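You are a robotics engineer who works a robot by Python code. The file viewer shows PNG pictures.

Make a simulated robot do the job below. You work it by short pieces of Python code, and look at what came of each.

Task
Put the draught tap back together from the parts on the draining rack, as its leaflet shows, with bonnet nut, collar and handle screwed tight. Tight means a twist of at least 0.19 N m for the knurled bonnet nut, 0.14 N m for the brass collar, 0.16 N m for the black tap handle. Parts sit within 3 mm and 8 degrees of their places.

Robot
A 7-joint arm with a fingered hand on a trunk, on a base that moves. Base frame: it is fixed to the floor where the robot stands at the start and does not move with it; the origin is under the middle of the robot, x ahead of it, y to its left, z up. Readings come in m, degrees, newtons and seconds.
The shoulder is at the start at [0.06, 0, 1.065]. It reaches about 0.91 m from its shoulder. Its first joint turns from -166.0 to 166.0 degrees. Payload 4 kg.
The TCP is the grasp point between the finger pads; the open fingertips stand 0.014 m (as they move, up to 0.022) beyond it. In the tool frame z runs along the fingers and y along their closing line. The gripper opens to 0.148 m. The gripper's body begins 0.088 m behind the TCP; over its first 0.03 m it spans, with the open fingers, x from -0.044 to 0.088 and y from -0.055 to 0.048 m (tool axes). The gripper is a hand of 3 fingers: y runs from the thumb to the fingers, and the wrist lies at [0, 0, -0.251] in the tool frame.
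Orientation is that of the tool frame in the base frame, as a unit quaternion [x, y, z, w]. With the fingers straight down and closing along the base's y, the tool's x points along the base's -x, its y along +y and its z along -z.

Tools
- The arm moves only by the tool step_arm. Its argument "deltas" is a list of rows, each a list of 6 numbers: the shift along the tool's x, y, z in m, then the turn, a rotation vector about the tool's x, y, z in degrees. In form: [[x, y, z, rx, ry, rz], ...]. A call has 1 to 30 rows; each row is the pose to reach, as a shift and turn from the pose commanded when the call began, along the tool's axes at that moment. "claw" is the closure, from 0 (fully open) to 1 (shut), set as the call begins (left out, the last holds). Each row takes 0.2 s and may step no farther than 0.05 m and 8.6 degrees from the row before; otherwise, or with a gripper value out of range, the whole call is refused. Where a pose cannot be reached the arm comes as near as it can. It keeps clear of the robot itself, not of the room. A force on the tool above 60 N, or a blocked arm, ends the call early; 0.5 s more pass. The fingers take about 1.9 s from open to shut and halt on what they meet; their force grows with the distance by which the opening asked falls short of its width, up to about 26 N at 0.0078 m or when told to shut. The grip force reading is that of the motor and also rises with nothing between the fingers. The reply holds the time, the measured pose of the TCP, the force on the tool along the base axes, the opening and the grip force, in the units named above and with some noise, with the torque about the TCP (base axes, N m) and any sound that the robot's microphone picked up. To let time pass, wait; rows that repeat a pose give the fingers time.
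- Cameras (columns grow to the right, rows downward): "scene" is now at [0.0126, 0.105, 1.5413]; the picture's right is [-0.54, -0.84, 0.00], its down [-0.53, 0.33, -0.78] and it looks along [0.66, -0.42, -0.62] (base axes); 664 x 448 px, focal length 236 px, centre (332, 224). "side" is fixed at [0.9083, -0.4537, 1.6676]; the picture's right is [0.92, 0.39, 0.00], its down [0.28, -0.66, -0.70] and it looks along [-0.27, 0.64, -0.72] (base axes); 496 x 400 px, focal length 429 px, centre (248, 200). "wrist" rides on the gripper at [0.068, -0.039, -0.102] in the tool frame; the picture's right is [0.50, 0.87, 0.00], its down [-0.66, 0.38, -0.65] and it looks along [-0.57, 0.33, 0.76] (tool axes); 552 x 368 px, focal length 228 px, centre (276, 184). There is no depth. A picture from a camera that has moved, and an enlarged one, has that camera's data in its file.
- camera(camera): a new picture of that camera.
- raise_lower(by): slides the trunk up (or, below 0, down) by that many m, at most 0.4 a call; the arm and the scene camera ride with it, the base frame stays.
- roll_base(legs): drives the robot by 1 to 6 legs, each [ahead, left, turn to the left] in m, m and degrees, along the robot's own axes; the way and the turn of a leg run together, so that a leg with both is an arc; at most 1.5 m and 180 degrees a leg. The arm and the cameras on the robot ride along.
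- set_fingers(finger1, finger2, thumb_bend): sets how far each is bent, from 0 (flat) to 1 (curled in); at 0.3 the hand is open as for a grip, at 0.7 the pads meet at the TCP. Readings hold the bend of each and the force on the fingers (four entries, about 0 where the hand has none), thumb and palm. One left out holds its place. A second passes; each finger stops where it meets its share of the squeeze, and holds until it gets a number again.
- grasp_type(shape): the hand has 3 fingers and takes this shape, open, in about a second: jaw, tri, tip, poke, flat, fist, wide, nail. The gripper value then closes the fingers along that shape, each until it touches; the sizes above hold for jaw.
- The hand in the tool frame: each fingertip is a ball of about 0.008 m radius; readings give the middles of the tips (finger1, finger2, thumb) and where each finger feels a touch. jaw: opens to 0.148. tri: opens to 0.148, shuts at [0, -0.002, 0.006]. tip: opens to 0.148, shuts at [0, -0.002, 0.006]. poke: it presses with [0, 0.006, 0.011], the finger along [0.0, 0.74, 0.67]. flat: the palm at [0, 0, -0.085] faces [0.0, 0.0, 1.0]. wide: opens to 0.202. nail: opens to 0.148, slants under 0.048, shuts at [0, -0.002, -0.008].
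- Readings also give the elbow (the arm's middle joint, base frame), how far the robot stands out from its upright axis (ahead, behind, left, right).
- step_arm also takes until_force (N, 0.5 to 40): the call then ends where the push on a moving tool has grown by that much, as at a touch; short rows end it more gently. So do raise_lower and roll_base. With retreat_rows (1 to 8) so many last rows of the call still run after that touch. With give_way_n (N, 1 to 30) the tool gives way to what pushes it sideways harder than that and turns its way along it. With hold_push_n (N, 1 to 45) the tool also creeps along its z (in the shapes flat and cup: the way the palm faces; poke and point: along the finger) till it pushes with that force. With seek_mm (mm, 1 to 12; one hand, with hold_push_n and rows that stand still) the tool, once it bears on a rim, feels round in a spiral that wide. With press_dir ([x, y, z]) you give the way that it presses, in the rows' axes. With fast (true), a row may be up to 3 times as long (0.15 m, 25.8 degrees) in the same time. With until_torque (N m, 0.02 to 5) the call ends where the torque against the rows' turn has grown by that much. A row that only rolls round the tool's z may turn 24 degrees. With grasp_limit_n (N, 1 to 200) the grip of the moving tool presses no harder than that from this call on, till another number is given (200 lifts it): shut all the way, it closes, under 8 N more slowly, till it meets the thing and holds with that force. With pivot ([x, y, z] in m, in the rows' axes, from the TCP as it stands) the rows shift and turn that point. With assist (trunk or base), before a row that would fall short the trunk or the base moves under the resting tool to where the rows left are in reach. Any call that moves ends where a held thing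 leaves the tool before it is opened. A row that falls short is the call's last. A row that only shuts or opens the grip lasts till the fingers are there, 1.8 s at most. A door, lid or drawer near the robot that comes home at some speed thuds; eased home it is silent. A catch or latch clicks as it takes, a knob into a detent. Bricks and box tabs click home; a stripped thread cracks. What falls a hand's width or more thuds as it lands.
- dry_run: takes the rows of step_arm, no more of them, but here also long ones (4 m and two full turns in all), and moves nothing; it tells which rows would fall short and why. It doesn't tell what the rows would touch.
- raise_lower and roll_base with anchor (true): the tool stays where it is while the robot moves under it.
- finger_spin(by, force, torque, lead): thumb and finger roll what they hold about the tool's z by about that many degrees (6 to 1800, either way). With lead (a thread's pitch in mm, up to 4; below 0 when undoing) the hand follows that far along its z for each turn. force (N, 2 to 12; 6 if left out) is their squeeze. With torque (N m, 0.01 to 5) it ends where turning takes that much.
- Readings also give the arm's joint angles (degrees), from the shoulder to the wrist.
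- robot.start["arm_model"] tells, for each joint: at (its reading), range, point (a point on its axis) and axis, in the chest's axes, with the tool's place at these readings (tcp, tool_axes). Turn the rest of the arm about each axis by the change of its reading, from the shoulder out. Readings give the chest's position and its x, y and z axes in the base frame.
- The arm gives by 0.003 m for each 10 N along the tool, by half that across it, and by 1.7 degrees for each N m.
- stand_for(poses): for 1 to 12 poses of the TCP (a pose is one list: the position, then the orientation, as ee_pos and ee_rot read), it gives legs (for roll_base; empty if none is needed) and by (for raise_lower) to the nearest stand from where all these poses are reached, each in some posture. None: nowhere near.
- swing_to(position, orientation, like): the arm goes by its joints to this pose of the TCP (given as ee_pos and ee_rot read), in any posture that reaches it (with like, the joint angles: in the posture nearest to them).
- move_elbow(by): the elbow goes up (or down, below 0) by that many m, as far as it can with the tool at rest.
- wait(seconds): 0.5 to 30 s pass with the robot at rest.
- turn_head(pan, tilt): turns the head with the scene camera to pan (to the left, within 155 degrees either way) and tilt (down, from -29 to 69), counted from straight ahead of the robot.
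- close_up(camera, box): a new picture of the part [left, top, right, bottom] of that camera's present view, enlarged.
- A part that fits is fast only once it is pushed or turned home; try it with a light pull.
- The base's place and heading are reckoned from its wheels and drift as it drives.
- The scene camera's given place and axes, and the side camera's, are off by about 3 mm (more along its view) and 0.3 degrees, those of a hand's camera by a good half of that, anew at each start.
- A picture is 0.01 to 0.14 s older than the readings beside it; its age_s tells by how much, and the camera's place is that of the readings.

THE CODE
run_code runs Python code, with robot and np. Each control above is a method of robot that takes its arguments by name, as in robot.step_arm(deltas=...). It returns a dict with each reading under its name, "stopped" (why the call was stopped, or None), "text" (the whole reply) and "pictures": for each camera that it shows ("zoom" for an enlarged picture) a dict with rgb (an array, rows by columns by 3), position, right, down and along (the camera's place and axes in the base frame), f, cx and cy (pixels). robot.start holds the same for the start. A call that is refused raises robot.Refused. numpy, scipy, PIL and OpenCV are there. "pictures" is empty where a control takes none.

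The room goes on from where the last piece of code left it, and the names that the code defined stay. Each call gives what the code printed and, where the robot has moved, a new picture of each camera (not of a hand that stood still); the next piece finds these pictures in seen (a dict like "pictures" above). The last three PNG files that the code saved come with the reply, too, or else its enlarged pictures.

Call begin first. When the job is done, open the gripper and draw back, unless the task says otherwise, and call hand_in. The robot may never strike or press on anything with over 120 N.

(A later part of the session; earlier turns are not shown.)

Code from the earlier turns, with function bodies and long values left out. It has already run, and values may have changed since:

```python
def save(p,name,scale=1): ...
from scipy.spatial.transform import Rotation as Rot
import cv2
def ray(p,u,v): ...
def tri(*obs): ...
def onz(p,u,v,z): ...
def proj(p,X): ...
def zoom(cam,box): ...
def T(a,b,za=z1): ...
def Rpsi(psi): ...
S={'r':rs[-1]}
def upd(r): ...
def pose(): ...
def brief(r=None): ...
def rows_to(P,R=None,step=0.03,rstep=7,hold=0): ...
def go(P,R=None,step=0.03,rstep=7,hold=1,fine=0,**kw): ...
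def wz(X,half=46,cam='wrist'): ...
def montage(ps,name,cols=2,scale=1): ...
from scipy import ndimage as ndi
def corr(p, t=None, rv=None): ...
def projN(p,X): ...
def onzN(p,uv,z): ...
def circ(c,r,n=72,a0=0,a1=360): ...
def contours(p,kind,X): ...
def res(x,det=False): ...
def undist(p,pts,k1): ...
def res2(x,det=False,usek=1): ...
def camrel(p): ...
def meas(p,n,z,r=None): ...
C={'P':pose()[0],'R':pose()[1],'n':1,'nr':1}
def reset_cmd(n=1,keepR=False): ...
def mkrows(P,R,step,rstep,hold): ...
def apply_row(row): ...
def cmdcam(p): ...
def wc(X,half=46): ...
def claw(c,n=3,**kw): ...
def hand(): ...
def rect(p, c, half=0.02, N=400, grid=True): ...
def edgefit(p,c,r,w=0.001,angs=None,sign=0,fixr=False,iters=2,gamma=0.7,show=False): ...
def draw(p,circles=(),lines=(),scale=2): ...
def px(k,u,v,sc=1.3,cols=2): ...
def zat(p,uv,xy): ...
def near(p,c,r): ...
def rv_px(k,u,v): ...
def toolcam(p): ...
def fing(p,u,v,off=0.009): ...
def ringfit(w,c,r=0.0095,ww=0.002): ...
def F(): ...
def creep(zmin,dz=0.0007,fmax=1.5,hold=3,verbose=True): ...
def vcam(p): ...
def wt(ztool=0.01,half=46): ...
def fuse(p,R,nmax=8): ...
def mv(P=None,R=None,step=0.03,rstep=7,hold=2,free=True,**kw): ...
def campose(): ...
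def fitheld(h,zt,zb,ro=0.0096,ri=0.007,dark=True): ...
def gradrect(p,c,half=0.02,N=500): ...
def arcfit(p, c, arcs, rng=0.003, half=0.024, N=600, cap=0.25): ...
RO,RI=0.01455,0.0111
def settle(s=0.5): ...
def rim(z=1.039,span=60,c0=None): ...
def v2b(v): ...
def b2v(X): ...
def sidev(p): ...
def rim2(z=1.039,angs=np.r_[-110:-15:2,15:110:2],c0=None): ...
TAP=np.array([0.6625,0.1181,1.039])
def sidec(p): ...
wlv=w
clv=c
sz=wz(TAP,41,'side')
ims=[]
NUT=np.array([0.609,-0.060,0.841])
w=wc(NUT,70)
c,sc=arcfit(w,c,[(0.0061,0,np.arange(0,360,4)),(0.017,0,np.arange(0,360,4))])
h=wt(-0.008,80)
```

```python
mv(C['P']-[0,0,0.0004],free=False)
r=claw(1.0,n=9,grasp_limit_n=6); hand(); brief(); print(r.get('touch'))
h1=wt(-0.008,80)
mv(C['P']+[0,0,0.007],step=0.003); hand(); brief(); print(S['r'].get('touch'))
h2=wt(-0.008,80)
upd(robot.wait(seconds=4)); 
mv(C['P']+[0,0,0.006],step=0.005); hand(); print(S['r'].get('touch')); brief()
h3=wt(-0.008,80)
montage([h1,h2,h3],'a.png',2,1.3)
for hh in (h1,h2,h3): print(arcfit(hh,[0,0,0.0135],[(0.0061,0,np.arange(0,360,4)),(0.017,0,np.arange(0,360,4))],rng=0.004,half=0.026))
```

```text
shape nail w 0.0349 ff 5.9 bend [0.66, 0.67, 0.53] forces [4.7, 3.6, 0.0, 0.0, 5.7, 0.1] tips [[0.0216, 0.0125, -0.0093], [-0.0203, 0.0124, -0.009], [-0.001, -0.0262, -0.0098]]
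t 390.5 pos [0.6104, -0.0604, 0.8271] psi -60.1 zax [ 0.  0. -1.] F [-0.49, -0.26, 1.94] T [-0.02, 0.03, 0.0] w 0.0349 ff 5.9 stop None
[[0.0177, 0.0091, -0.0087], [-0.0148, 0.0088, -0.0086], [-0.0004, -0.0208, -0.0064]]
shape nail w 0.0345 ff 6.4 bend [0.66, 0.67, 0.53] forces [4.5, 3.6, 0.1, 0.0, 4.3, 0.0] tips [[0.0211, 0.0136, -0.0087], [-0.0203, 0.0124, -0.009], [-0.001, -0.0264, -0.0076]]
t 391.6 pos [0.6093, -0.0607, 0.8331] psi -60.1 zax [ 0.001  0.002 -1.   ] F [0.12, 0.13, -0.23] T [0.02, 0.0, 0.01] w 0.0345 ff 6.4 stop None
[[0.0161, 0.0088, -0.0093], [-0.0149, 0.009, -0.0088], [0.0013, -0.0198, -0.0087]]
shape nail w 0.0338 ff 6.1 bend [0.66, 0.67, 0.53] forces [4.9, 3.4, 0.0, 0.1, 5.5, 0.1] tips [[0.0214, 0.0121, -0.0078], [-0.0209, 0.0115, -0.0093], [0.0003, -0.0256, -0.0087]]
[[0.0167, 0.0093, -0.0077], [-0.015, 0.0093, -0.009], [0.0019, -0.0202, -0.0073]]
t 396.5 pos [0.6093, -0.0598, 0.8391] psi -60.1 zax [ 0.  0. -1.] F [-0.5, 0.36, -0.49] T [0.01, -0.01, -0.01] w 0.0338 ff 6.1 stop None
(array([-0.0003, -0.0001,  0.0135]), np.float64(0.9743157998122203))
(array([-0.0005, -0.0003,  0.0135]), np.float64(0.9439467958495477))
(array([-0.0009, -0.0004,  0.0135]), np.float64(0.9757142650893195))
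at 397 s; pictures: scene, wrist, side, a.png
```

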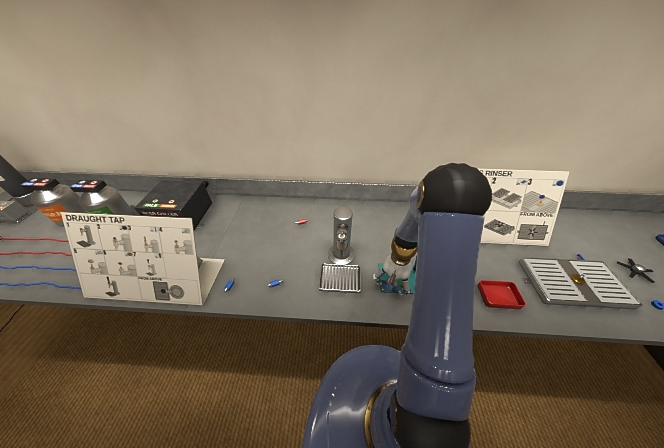

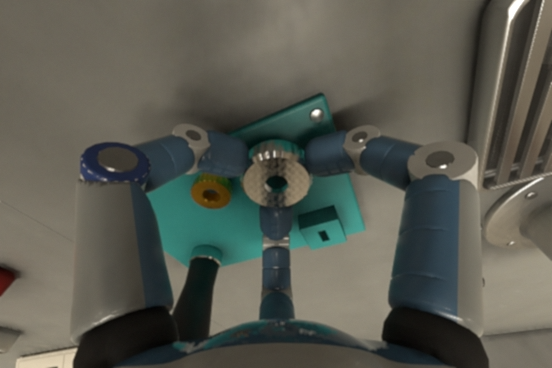

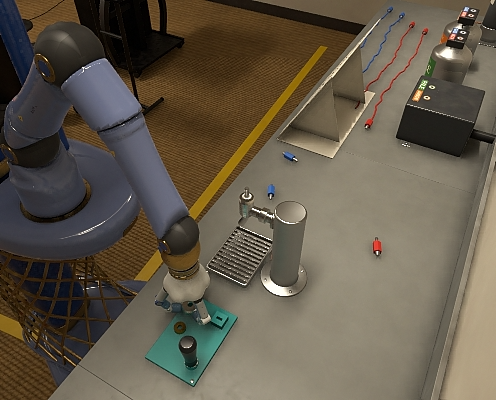

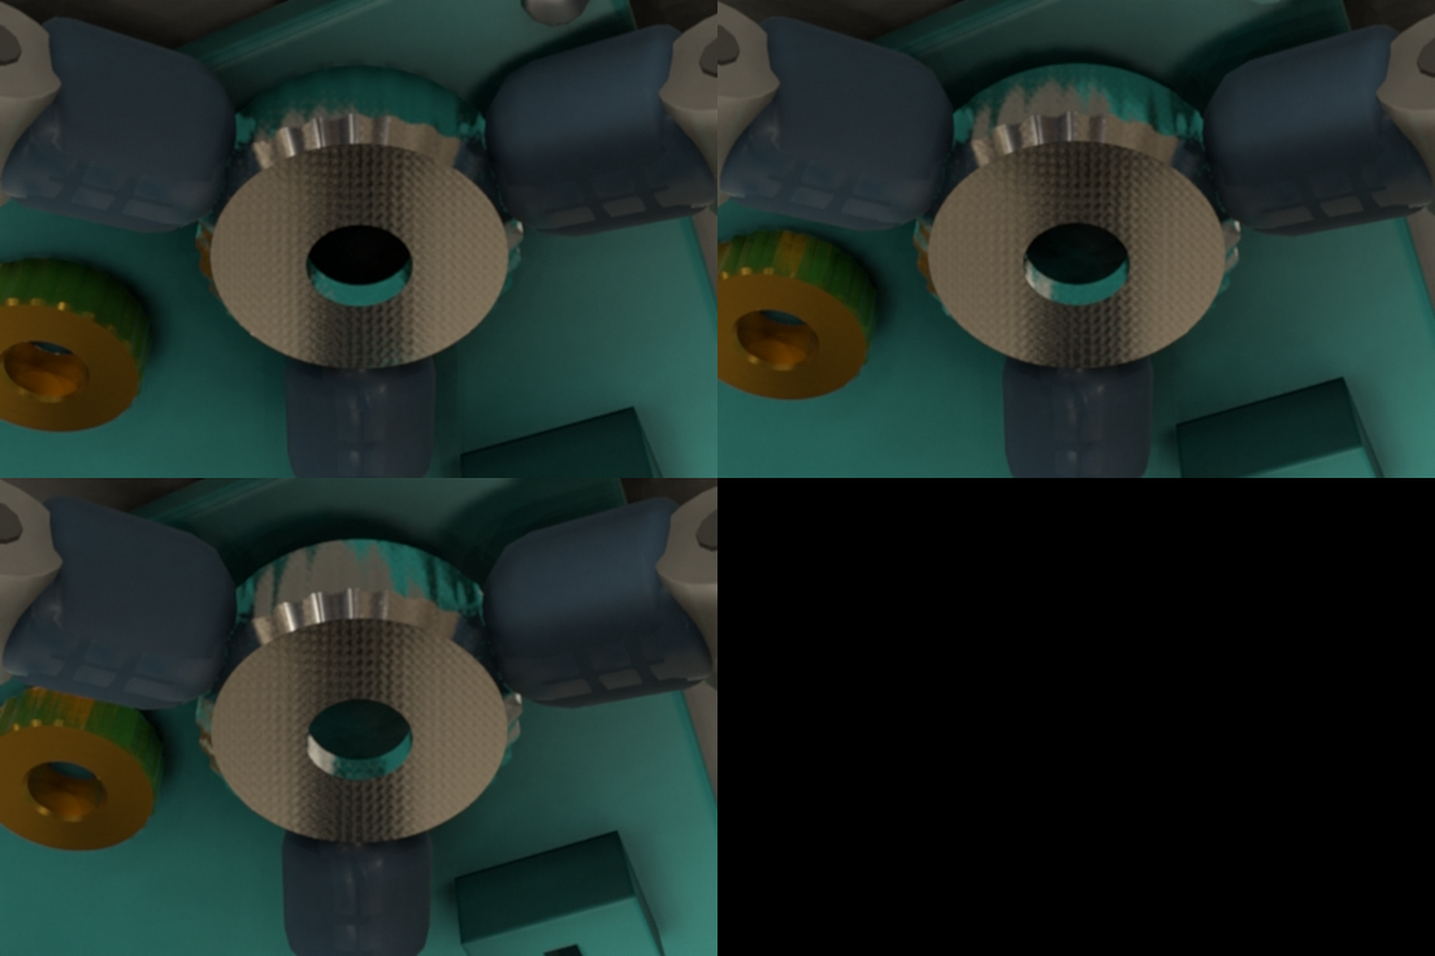

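```python
def nutpos():
    hh=wt(-0.008,80); c,sc=arcfit(hh,[0,0,0.0135],[(0.0061,0,np.arange(0,360,4)),(0.017,0,np.arange(0,360,4))],rng=0.004,half=0.026); return hh,c*1000,sc
for i in range(3):
    upd(robot.wait(seconds=2)); print(nutpos()[1:],S['r']['gripper_width'],S['r']['finger forces'],S['r'].get('touch'))
for dz in [0.008,-0.008,0.008,-0.008]:
    mv(C['P']+[0,0,dz],step=0.008); print(nutpos()[1:],S['r']['gripper_width'],S['r']['finger forces'],S['r'].get('touch'))
save(nutpos()[0],'a.png',1.5)
```

```text
(array([-0.8667, -0.3467, 13.5   ]), np.float64(0.9755699995239171)) 0.0338 [4.7, 3.4, 0.0, 0.0, 5.4, 0.1] [[0.0169, 0.0092, -0.0077], [-0.0148, 0.009, -0.0086], [0.0009, -0.0199, -0.0084]]
(array([-0.6933, -0.3467, 13.5   ]), np.float64(0.9730037934091844)) 0.0338 [5.2, 3.8, 0.0, 0.0, 5.3, 0.0] [[0.0173, 0.0081, -0.0085], [-0.0147, 0.0097, -0.0088], [0.001, -0.021, -0.0085]]
(array([-0.6933, -0.3467, 13.5   ]), np.float64(0.9732184833738213)) 0.0338 [5.1, 3.8, 0.0, 0.0, 5.4, 0.0] [[0.0168, 0.009, -0.0088], [-0.0151, 0.0088, -0.0089], [0.0007, -0.02, -0.0084]]
(array([-0.3467, -0.6067, 13.5   ]), np.float64(0.962854729144929)) 0.0341 [6.1, 3.8, 0.1, 0.0, 6.0, 0.0] [[0.0175, 0.0088, -0.0095], [-0.0151, 0.0094, -0.0091], [0.0007, -0.0199, -0.0084]]
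(array([-0.78  , -0.8667, 13.5   ]), np.float64(0.9706200949742058)) 0.0339 [5.1, 3.3, 0.0, 0.0, 4.8, 0.0] [[0.0163, 0.0089, -0.0092], [-0.0152, 0.0079, -0.009], [0.0005, -0.0205, -0.0085]]
(array([-0.78  , -0.9533, 13.5   ]), np.float64(0.9739318012174398)) 0.0339 [5.1, 3.3, 0.1, 0.1, 5.0, 0.1] [[0.017, 0.008, -0.0091], [-0.0143, 0.0076, -0.01], [0.0011, -0.0201, -0.0084]]
(array([-0.6933, -0.78  , 13.5   ]), np.float64(0.9677729686620744)) 0.0341 [5.1, 3.2, 0.0, 0.0, 5.0, 0.0] [[0.0166, 0.0087, -0.0096], [-0.0153, 0.0077, -0.009], [0.0, -0.0198, -0.0083]]
at 406 s; pictures: scene, wrist, side, a.png
```

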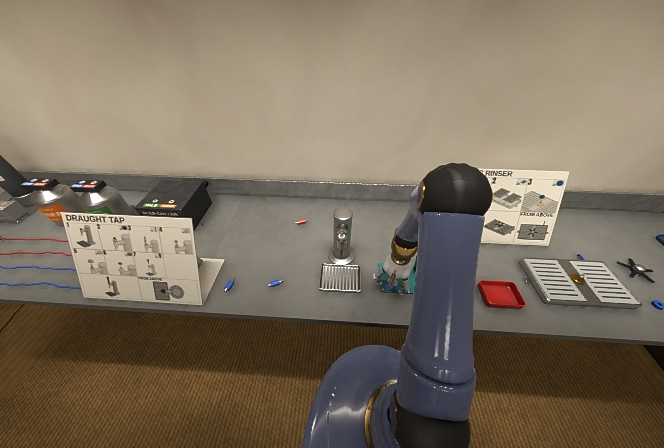

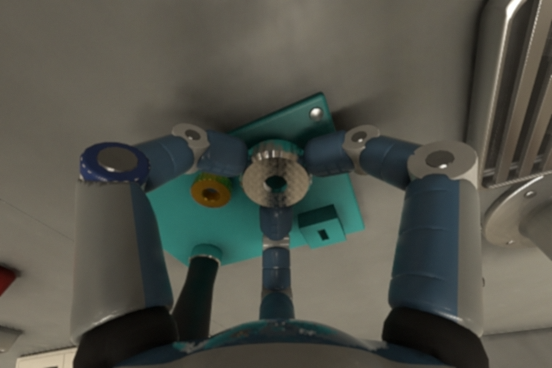

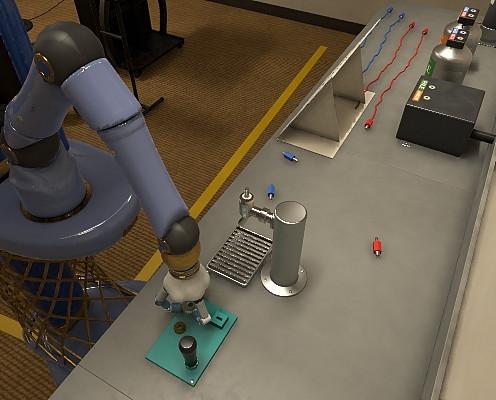

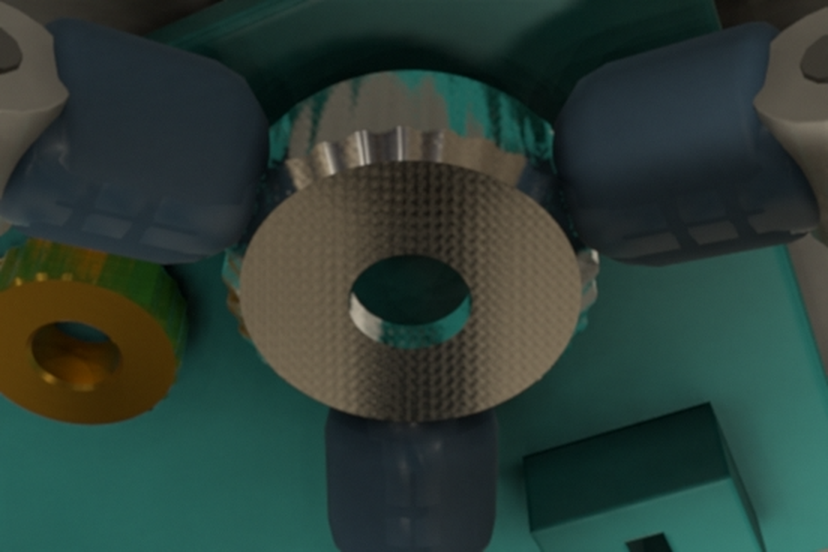

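```python
mv([0.612,-0.06,0.95],step=0.01); print(nutpos()[1:])
mv([0.64,-0.04,1.10],Rpsi(-36),step=0.012,rstep=4); print(nutpos()[1:])
mv([0.6632,0.1185,1.10],Rpsi(-36),step=0.012); settle(); hand()
mv([0.6632,0.1185,1.085],Rpsi(-36),step=0.005); settle()
hh,cn,sc=nutpos(); print(cn,sc)
w=wc(TAP+[0,0,0.005]); c,sc=arcfit(w,TAP,[(RO,0,np.r_[-90:90:2]),(RI,0,np.r_[-90:90:2])]); print(c,sc,C['P'],C['P']+v2b(cn/1000))
sz=wz(TAP+[0,0,0.02],41,'side')
save({'rgb':draw(w,[(c,RO,(255,0,0)),(c,RI,(0,255,0))])},'b.png'); save(sz,'c.png',2)
```

```text
(array([-0.6933, -0.8667, 13.5   ]), np.float64(0.8813997605254784))
(array([-0.3467, -0.1733, 13.5   ]), np.float64(0.8579524815579533))
shape nail w 0.0344 ff 5.7 bend [0.66, 0.67, 0.53] forces [5.2, 3.8, 0.0, 0.0, 5.0, 0.1] tips [[0.0213, 0.0117, -0.0083], [-0.0209, 0.0121, -0.0085], [-0.0008, -0.0258, -0.0084]]
[-0.3467 -0.52   13.5   ] 0.886229359611762
[0.6623 0.1182 1.039 ] 0.7800965178819818 [0.6632 0.1184 1.085 ] [0.6626 0.1182 1.0985]
at 417 s; pictures: scene, wrist, side, b.png, c.png
```

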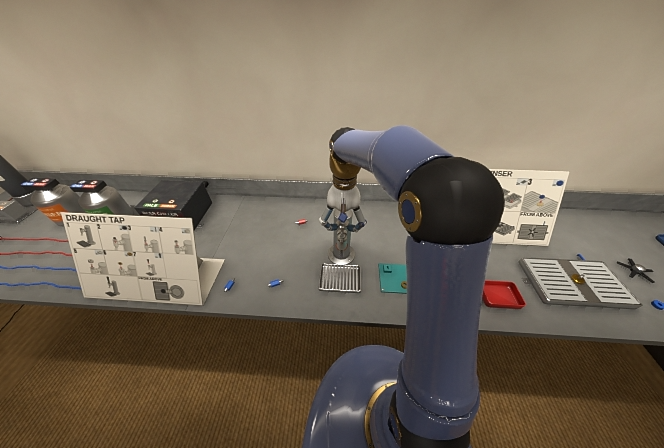

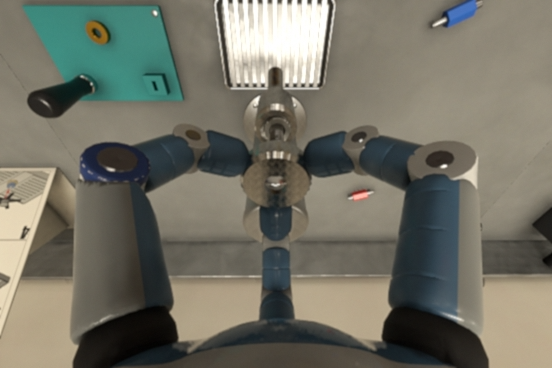

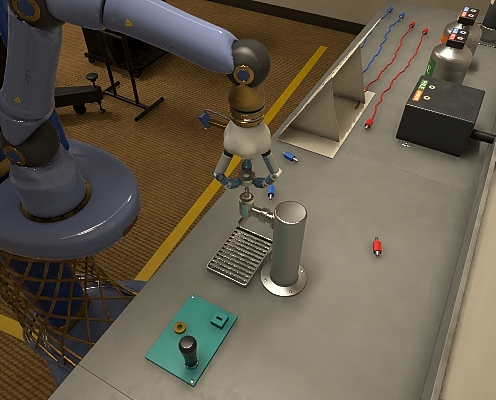

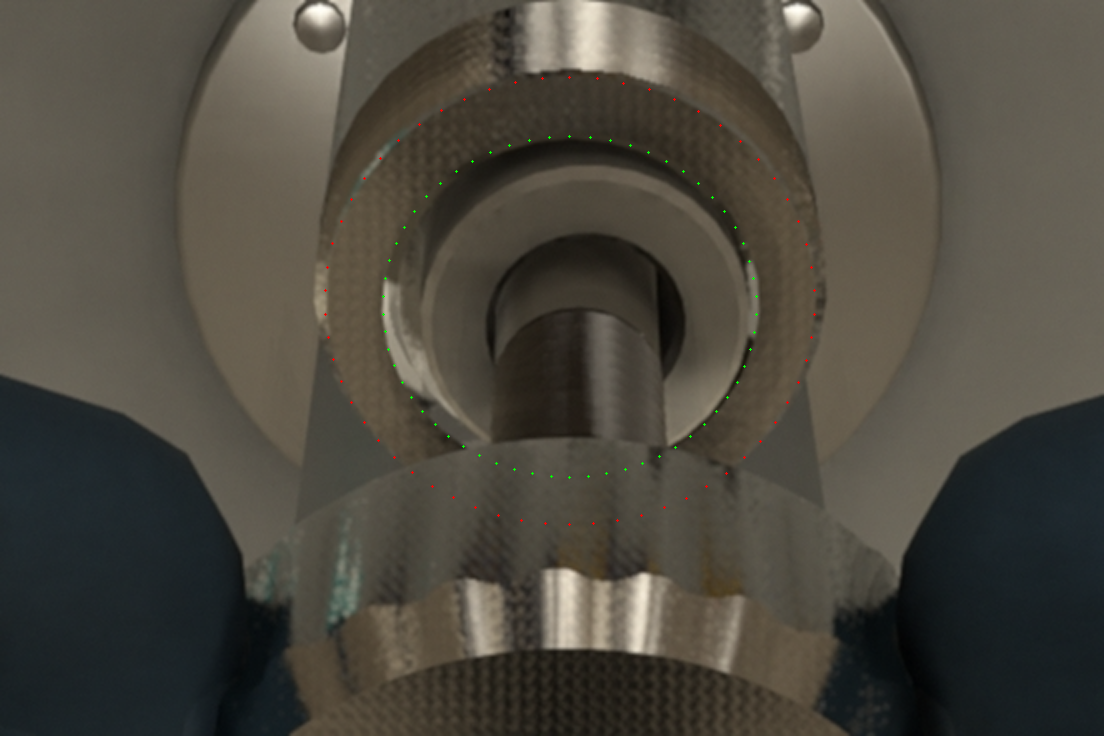

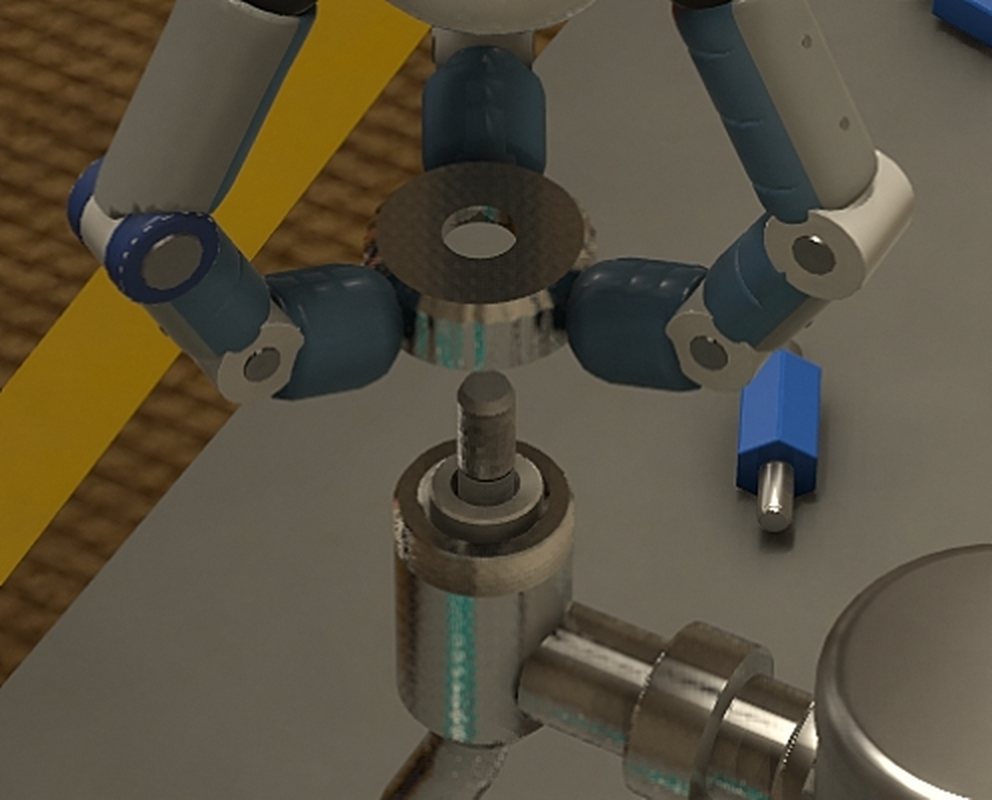

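```python
mv(C['P']+[0.0006,0.0001,-0.028],step=0.004,until_force=2,free=False); settle()
sz=wz(TAP+[0,0,0.01],41,'side'); h=wt(-0.002,70)
creep(1.042,dz=0.0015,fmax=1.0,hold=2); settle()
sz2=wz(TAP+[0,0,0.01],41,'side'); h2=wt(-0.002,70)
montage([h,sz,h2,sz2],'a.png',2,1.4)
```

```text
z 1.0555 [0.6637, 0.1189, 1.055] [-0.08  0.27 -0.36] [4.9, 3.1, 0.0, 0.0, 5.0, 0.0] 0.0342
z 1.0540 [0.6648, 0.1182, 1.0534] [ 0.11 -0.15 -0.42] [5.0, 3.1, 0.1, 0.0, 5.2, 0.0] 0.0342
z 1.0525 [0.6641, 0.1185, 1.0519] [ 0.24 -0.21 -0.4 ] [5.0, 3.1, 0.0, 0.0, 5.1, 0.0] 0.0342
z 1.0510 [0.6628, 0.1182, 1.0513] [ 0.11  0.07 -0.35] [5.1, 3.1, 0.0, 0.0, 5.1, 0.1] 0.0342
z 1.0495 [0.6632, 0.1179, 1.0505] [ 0.1  -0.09 -0.35] [5.0, 3.1, 0.0, 0.1, 5.0, 0.0] 0.0342
z 1.0480 [0.6642, 0.119, 1.0475] [ 0.26 -0.28  0.14] [5.0, 3.1, 0.1, 0.1, 5.1, 0.1] 0.0342
z 1.0465 [0.665, 0.1177, 1.0455] [-0.37  0.03  0.08] [5.0, 3.1, 0.0, 0.1, 5.0, 0.0] 0.0342
z 1.0450 [0.6649, 0.1178, 1.0446] [-0.06 -0.15 -0.51] [5.2, 3.3, 0.0, 0.0, 4.3, 0.0] 0.0341
z 1.0435 [0.6641, 0.1183, 1.0429] [ 0.11  0.29 -0.74] [5.0, 3.3, 0.0, 0.1, 4.3, 0.0] 0.0341
z 1.0420 [0.664, 0.1182, 1.0408] [-0.11  0.47 -0.48] [5.1, 3.3, 0.0, 0.0, 4.2, 0.0] 0.0341
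z 1.0420 [0.6639, 0.1182, 1.0408] [-0.34  0.03 -0.37] [5.2, 3.4, 0.1, 0.1, 4.3, 0.0] 0.0341
at 428 s; pictures: scene, wrist, side, a.png
```

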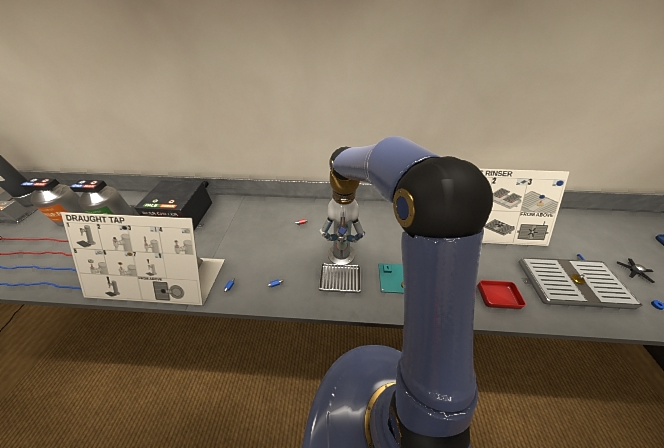

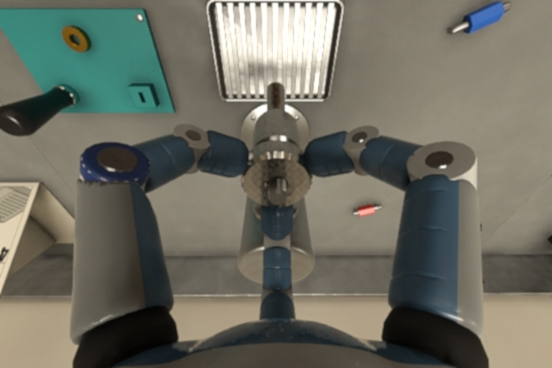

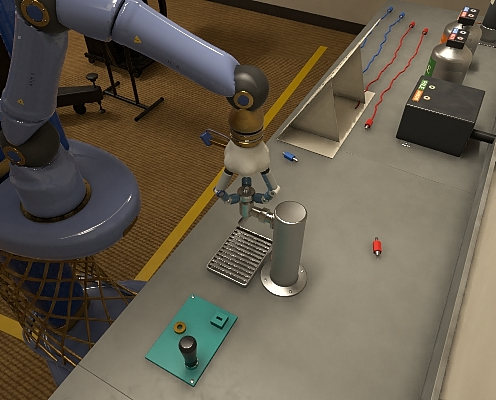

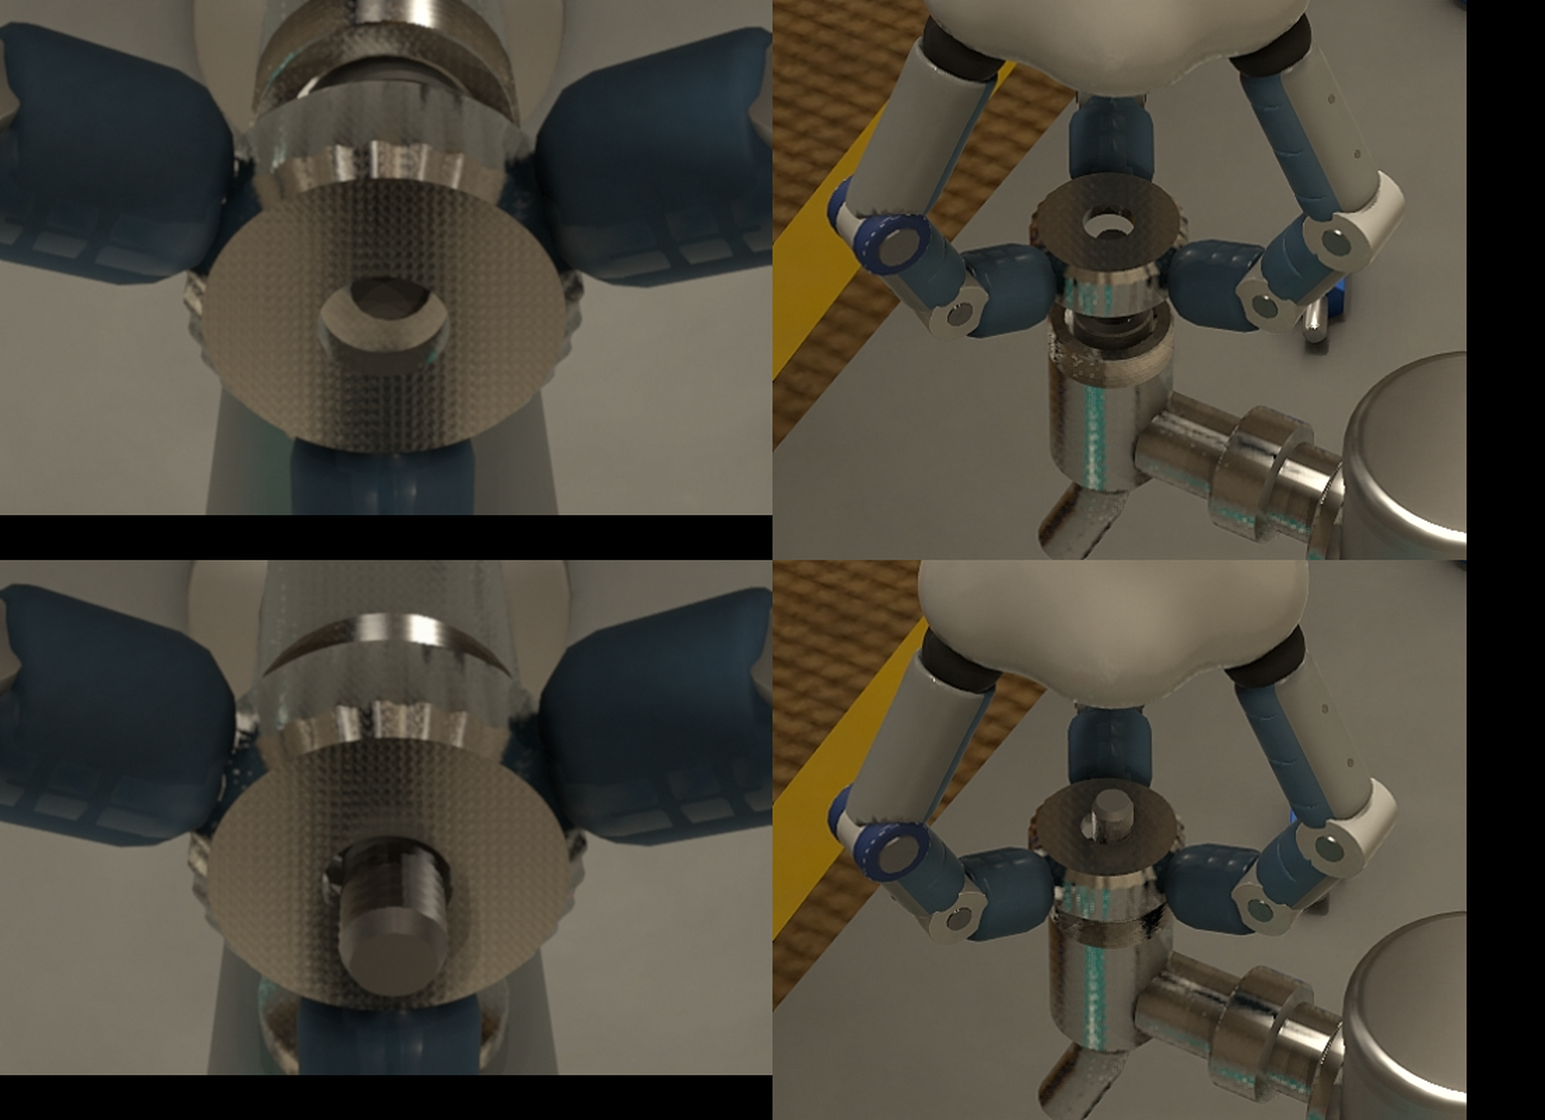

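```python
mv(C['P']+[0.0007,0.0001,-0.001],free=False)
creep(1.028,dz=0.0008,fmax=2.0,hold=2); settle(); brief()
sz2=wz(TAP+[0,0,0.01],41,'side'); h2=wt(-0.002,70)
save(h2,'a.png',1.5); save(sz2,'b.png',2)
```

```text
z 1.0402 [0.6635, 0.1194, 1.0411] [ 0.25 -0.15 -0.19] [5.2, 3.7, 0.0, 0.0, 4.6, 0.1] 0.0336
z 1.0394 [0.6636, 0.1183, 1.0396] [-0.18  0.22 -0.66] [5.2, 3.6, 0.0, 0.0, 4.5, 0.1] 0.0336
z 1.0386 [0.6638, 0.1184, 1.0392] [ 0.8   0.11 -0.14] [5.4, 4.2, 0.1, 0.0, 5.1, 0.1] 0.0341
z 1.0378 [0.6631, 0.1189, 1.0379] [ 0.2  -0.28 -0.34] [5.5, 4.2, 0.1, 0.0, 5.1, 0.1] 0.0341
z 1.0370 [0.6643, 0.1187, 1.0358] [-0.88 -0.77 -1.9 ] [5.1, 3.4, 0.0, 0.0, 5.4, 0.1] 0.0341
z 1.0362 [0.6643, 0.1187, 1.0355] [-0.33 -0.42 -0.29] [4.9, 3.6, 0.1, 0.0, 5.6, 0.0] 0.0347
z 1.0354 [0.6641, 0.1184, 1.0366] [ 1.56 -0.41  2.03] [5.1, 4.8, 0.0, 0.0, 5.3, 0.0] 0.0345
t 434.7 pos [0.664, 0.1184, 1.0365] psi -35.7 zax [-0.003  0.005 -1.   ] F [1.89, -0.73, 2.19] T [0.0, 0.0, 0.01] w 0.0345 ff 6.8 stop None
at 435 s; pictures: scene, wrist, side, a.png, b.png
```

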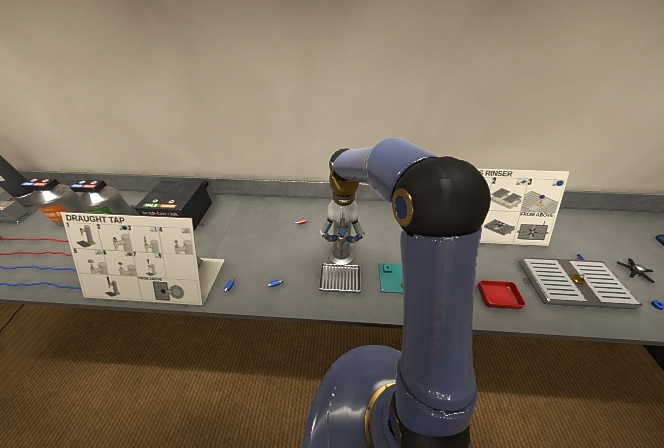

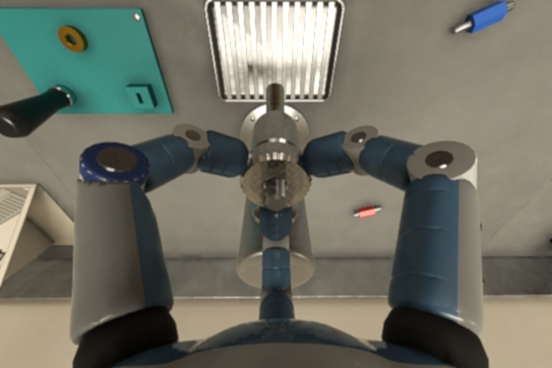

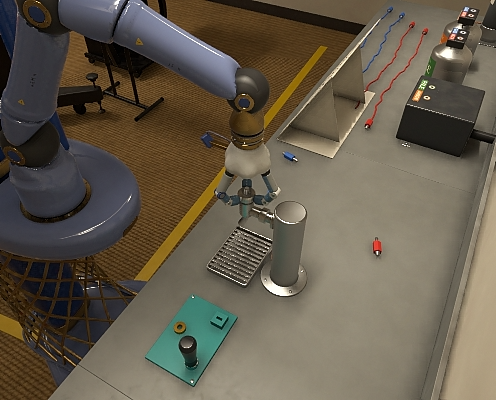

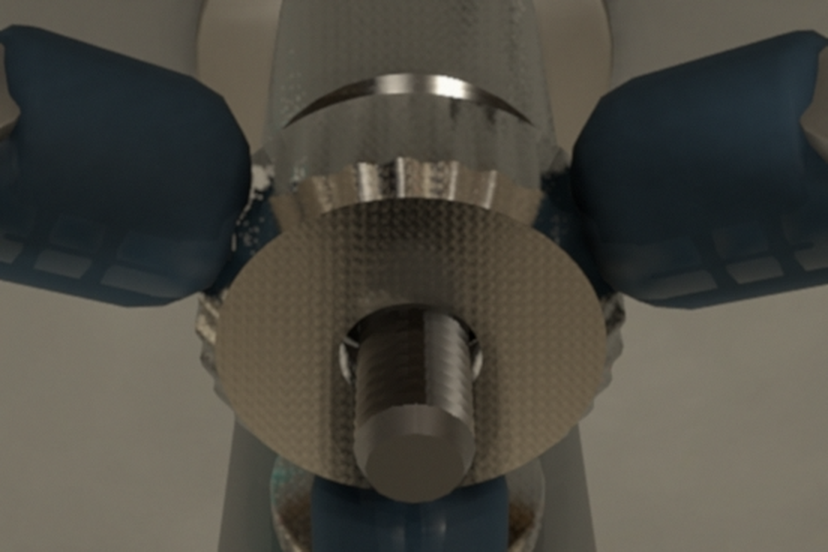

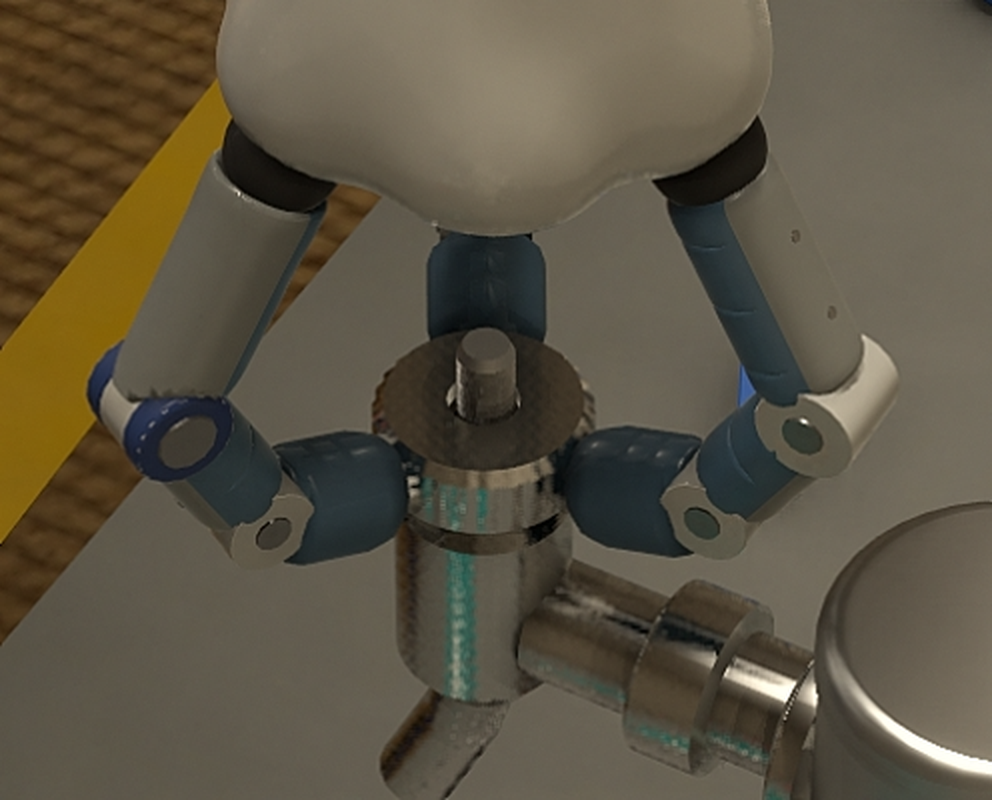

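```python
def psi_now():
    R=pose()[1]; return np.degrees(np.arctan2(-R[1,0],-R[0,0]))
def Tz(n=4):
    v=[]
    for i in range(n):
        upd(robot.step_arm(deltas=[[0]*6])); v.append(S['r']['ft_torque'][2])
    return float(np.mean(v))
def turn(deg,rate=12,lead=0.0,hold=1,**kw):
    n=int(np.ceil(abs(deg)/rate))
    rows=[[0,0,float(lead*deg*k/n/360),0,0,float(deg*k/n)] for k in range(1,n+1)]
    rows+= [rows[-1]]*hold
    r=upd(robot.step_arm(deltas=rows,**kw))
    if r['stopped']:
        print('STOP:',r['stopped'])
        z=C['R'][:,2]; p,R=pose()
        rv=Rot.from_matrix(C['R'].T@R).as_matrix(); ang=np.arctan2(rv[1,0],rv[0,0])
        C['R']=C['R']@Rot.from_rotvec([0,0,ang]).as_matrix(); C['P']=p; C['n']=1
    else:
        apply_row(rows[-1])
        if 'hold_push_n' in kw: C['P'][2]=pose()[0][2]-0.0003*F()[2]; C['n']=min(C['n'],2)
    return r
print(S['r']['joint angles'],S['r'].get("joints allow a turn about the tool's z of"))
r=turn(90,rate=10,hold_push_n=3,until_torque=0.12); brief(); hand(); print([ (k,v) for k,v in r.items() if 'sound' in k or 'heard' in k])
r=turn(90,rate=10,hold_push_n=3,until_torque=0.12); brief(); hand(); print(r['text'])
sz2=wz(TAP+[0,0,0.01],41,'side'); save(sz2,'b.png',2)
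```

```text
[-6.7, 22.0, 7.3, 97.6, -2.8, 60.7, -39.5] None
t 437.0 pos [0.6633, 0.1176, 1.0348] psi -126.0 zax [-0.001  0.002 -1.   ] F [0.4, -2.5, 3.3] T [0.04, 0.0, 0.05] w 0.0347 ff 5.9 stop None
shape nail w 0.0347 ff 5.9 bend [0.66, 0.67, 0.53] forces [5.8, 4.8, 0.0, 0.0, 5.1, 0.1] tips [[0.0203, 0.011, -0.0085], [-0.0216, 0.0109, -0.0094], [-0.0003, -0.026, -0.0094]]
[]
t 439.2 pos [0.6632, 0.1174, 1.035] psi 144.1 zax [-0.001  0.003 -1.   ] F [-3.4, -2.5, 3.1] T [0.03, -0.01, 0.02] w 0.0347 ff 6.1 stop None
shape nail w 0.0347 ff 6.1 bend [0.66, 0.66, 0.54] forces [6.1, 4.9, 0.1, 0.1, 3.4, 0.0] tips [[0.0214, 0.0118, -0.0088], [-0.0209, 0.0121, -0.0087], [0.0002, -0.0245, -0.0094]]
time_s: 439.2
ee_pos: [0.6632, 0.1174, 1.035]
ee_rot: [0.951, -0.308, -0.001, -0.001]
contact_force: [-3.4, -2.5, 3.1]
ft_torque: [0.03, -0.01, 0.02]
gripper_width: 0.0347
finger_force: 6.1
shape: nail
bend: [0.66, 0.66, 0.54]
finger forces: [6.1, 4.9, 0.1, 0.1, 3.4, 0.0]
fingertips: [[0.0214, 0.0118, -0.0088], [-0.0209, 0.0121, -0.0087], [0.0002, -0.0245, -0.0094]]
touch: [[0.0161, 0.0096, -0.0096], [-0.016, 0.0099, -0.0096], [0.0004, -0.0195, -0.0087]]
joint angles: [-32.3, 23.6, -25.5, 97.8, 11.5, 61.3, 128.8]
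elbow: [0.3649, 0.095, 1.4133]
joints allow a turn about the tool's z of: [80.0, -360.0]
trunk travel left (down, up): [-0.55, 0.04]
robot x, y, heading: [0.1548, 0.0169, -0.2]
stands out: [0.615, 0.302, 0.328, 0.282]
chest position: [0.1557, 0.0197, 1.1146]
chest axes: [[1.0, -0.0028, 0.0004], [0.0028, 1.0, 0.0002], [-0.0004, -0.0002, 1.0]]
head pan, tilt: [-2.0, 45.0]
at 439 s; pictures: scene, wrist, side, b.png
```

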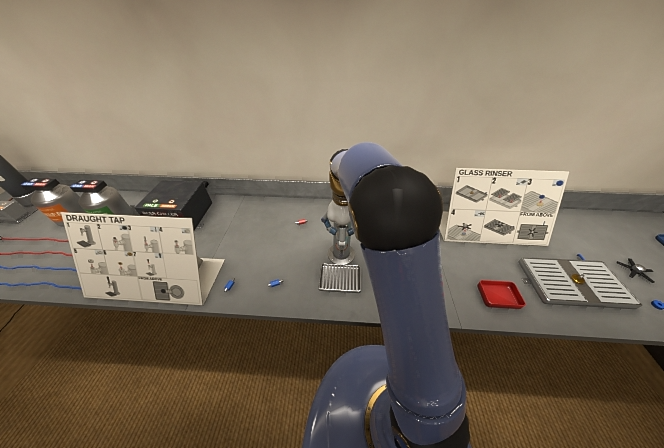

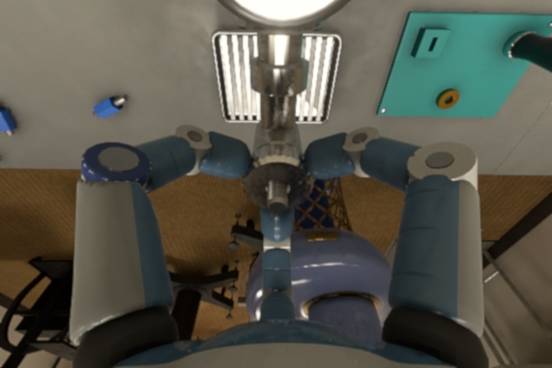

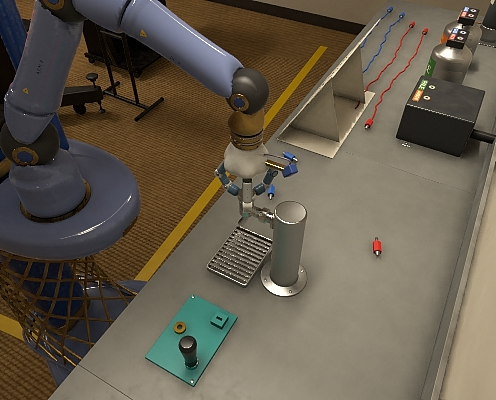

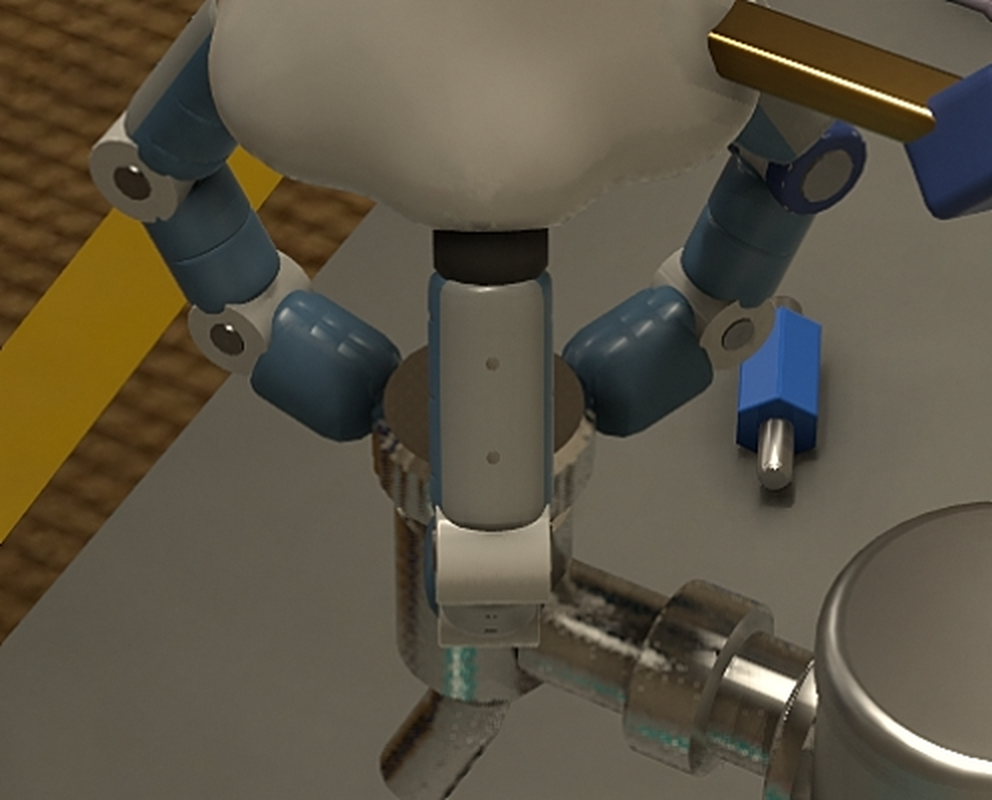

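```python
print(C['P'])
mv(C['P']+[-0.0004,-0.0005,0.0012],free=False,hold=3); brief()
mv(C['P']+[0,0,0.0008],free=False,hold=3); brief()
mv(C['P']+[0,0,-0.001],free=False,hold=3); brief()
claw(0.70,n=4); hand(); brief()
r=turn(-180,rate=20); brief()
sz2=wz(TAP+[0,0,0.01],41,'side'); h2=wt(-0.002,80)
save(h2,'a.png',1.5); save(sz2,'b.png',2)
print(arcfit(h2,[0,0,0.0135],[(0.0061,0,np.arange(-60,60,4)),(0.017,0,np.arange(-150,150,4))],rng=0.004,half=0.026))
```

```text
[0.6645 0.1186 1.0341]
t 440.0 pos [0.6632, 0.1175, 1.0353] psi 144.1 zax [-0.001  0.003 -1.   ] F [-2.33, -2.59, 1.43] T [0.01, -0.03, 0.04] w 0.0347 ff 5.7 stop None
t 440.9 pos [0.6631, 0.1192, 1.0366] psi 144.3 zax [-0.001  0.003 -1.   ] F [-2.18, -1.29, -0.64] T [-0.01, 0.0, 0.08] w 0.0345 ff 6.8 stop None
t 441.8 pos [0.6627, 0.1189, 1.0365] psi 144.4 zax [-0.003  0.005 -1.   ] F [-1.68, -1.7, 0.61] T [0.04, -0.03, 0.0] w 0.0344 ff 5.8 stop None
shape nail w 0.0464 ff 0.1 bend [0.62, 0.62, 0.51] forces [0.1, 0.1, 0.1, 0.0, 0.0, 0.1] tips [[0.026, 0.0151, -0.0075], [-0.0262, 0.0147, -0.0085], [0.0005, -0.03, -0.0078]]
t 443.6 pos [0.6634, 0.1196, 1.0361] psi 144.4 zax [-0.003  0.003 -1.   ] F [-0.43, -0.42, 0.09] T [0.02, -0.02, -0.02] w 0.0464 ff 0.1 stop None
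t 446.0 pos [0.6637, 0.1177, 1.0353] psi -35.4 zax [ 0.001 -0.003 -1.   ] F [-0.3, -0.1, -0.4] T [-0.04, -0.02, 0.0] w 0.0468 ff 0.1 stop None
(array([0.    , 0.0003, 0.0135]), np.float64(0.8716066189394109))
at 446 s; pictures: scene, wrist, side, a.png, b.png
```

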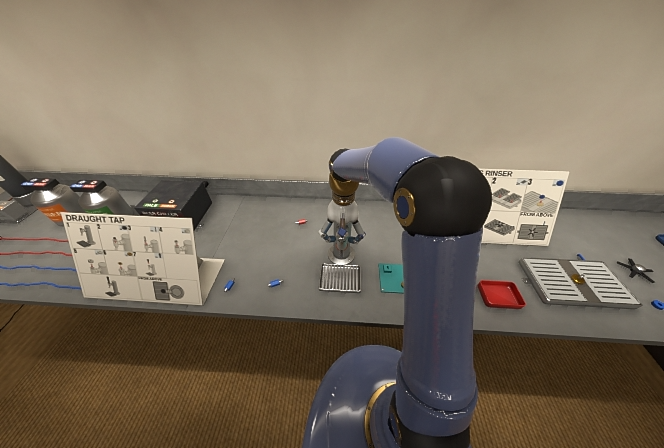

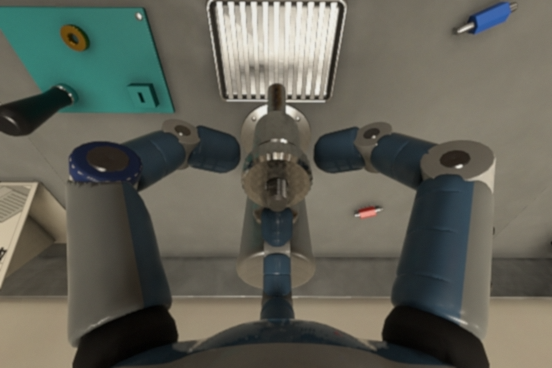

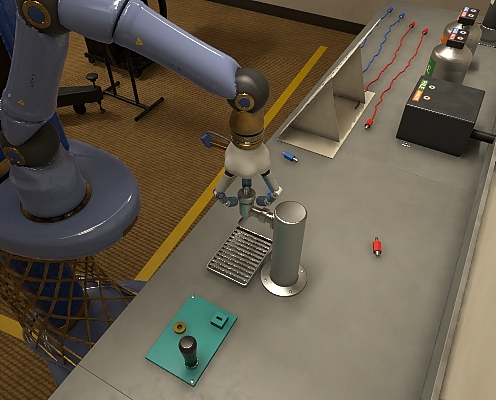

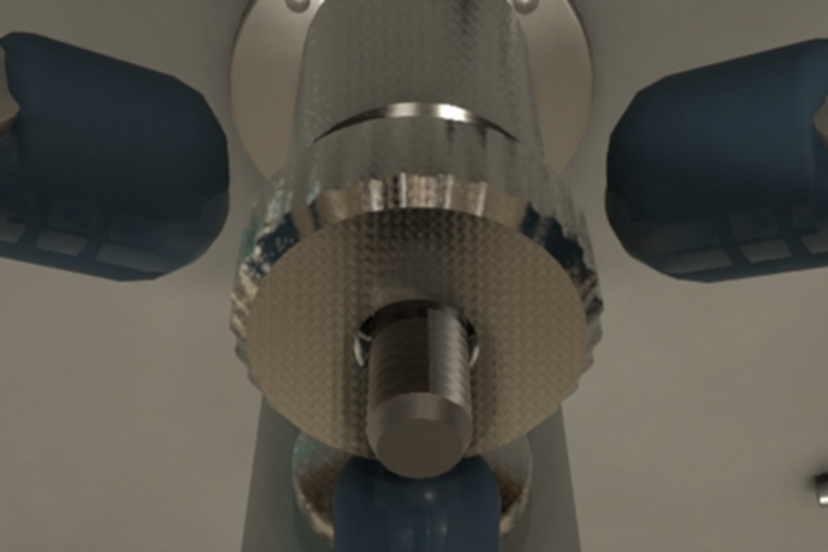

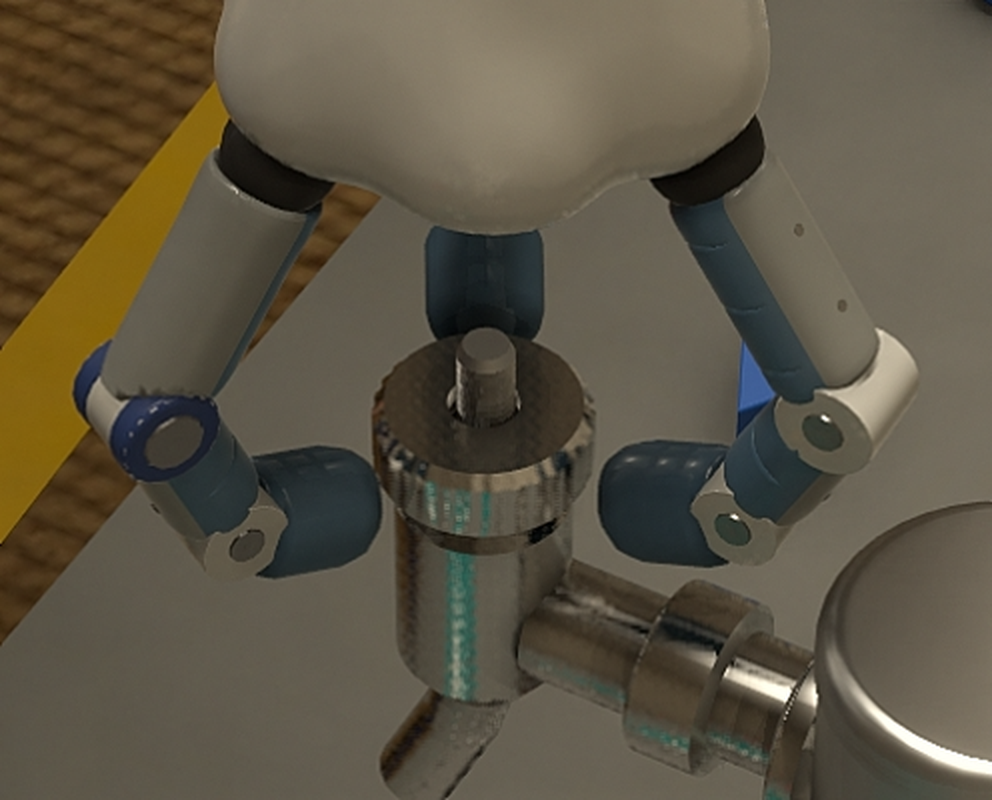

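```python
AX=clv.copy()
def zfit(p,r,z0,angs=np.arange(0,360,3),rng=0.004):
    q=sidec(p); im=cv2.GaussianBlur(np.log(p['rgb'].astype(np.float32)/255+0.08),(0,0),0.8)
    gx=cv2.Sobel(im,cv2.CV_32F,1,0); gy=cv2.Sobel(im,cv2.CV_32F,0,1); G=np.sqrt((gx**2+gy**2).sum(2))
    zs=np.arange(z0-rng,z0+rng,0.00005); a=np.radians(angs)+np.radians(-67); sc=[]
    for z in zs:
        X=np.stack([AX[0]+r*np.cos(a),AX[1]+r*np.sin(a),0*a+z],1); uv=projN(q,X)-0.5
        sc.append(np.tanh(ndi.map_coordinates(G,[uv[:,1],uv[:,0]],order=1)/1.0).mean())
    k=int(np.argmax(sc)); return round(float(zs[k]),5),round(float(sc[k]),2)
print(zfit(sz2,0.017,1.049))
def sidez(z=1.05): return wz(np.r_[TAP[:2],z],41,'side')
def cycle(zgrip,deg=240,grip=7,openc=0.70,tq=0.12,push=2,psi0=84):
    mv([C['P'][0],C['P'][1],zgrip],free=False)
    d=(psi0-psi_now()); d=d%360 if d<-5 else d
    if abs(d)>1: turn(-d,rate=20)
    claw(1.0,n=7,grasp_limit_n=grip); f0=F(); print('grip F',f0,S['r']['finger forces'],S['r']['gripper_width'],S['r']['joint angles'][-1])
    r=turn(deg,rate=12,hold_push_n=push,until_torque=tq); brief()
    return r
r=cycle(1.0328,psi0=44,deg=200)
```

```text
(1.0516, 0.92)
grip F [-0.83  0.22  0.01] [4.7, 3.9, 0.1, 0.1, 2.2, 0.0] 0.0341 -112.5
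t 454.0 pos [0.6635, 0.1168, 1.0317] psi -156.5 zax [-0.004  0.001 -1.   ] F [-3.3, -1.9, 0.3] T [-0.01, 0.01, 0.06] w 0.0345 ff 7.4 stop None
at 454 s; pictures: scene, wrist, side
```

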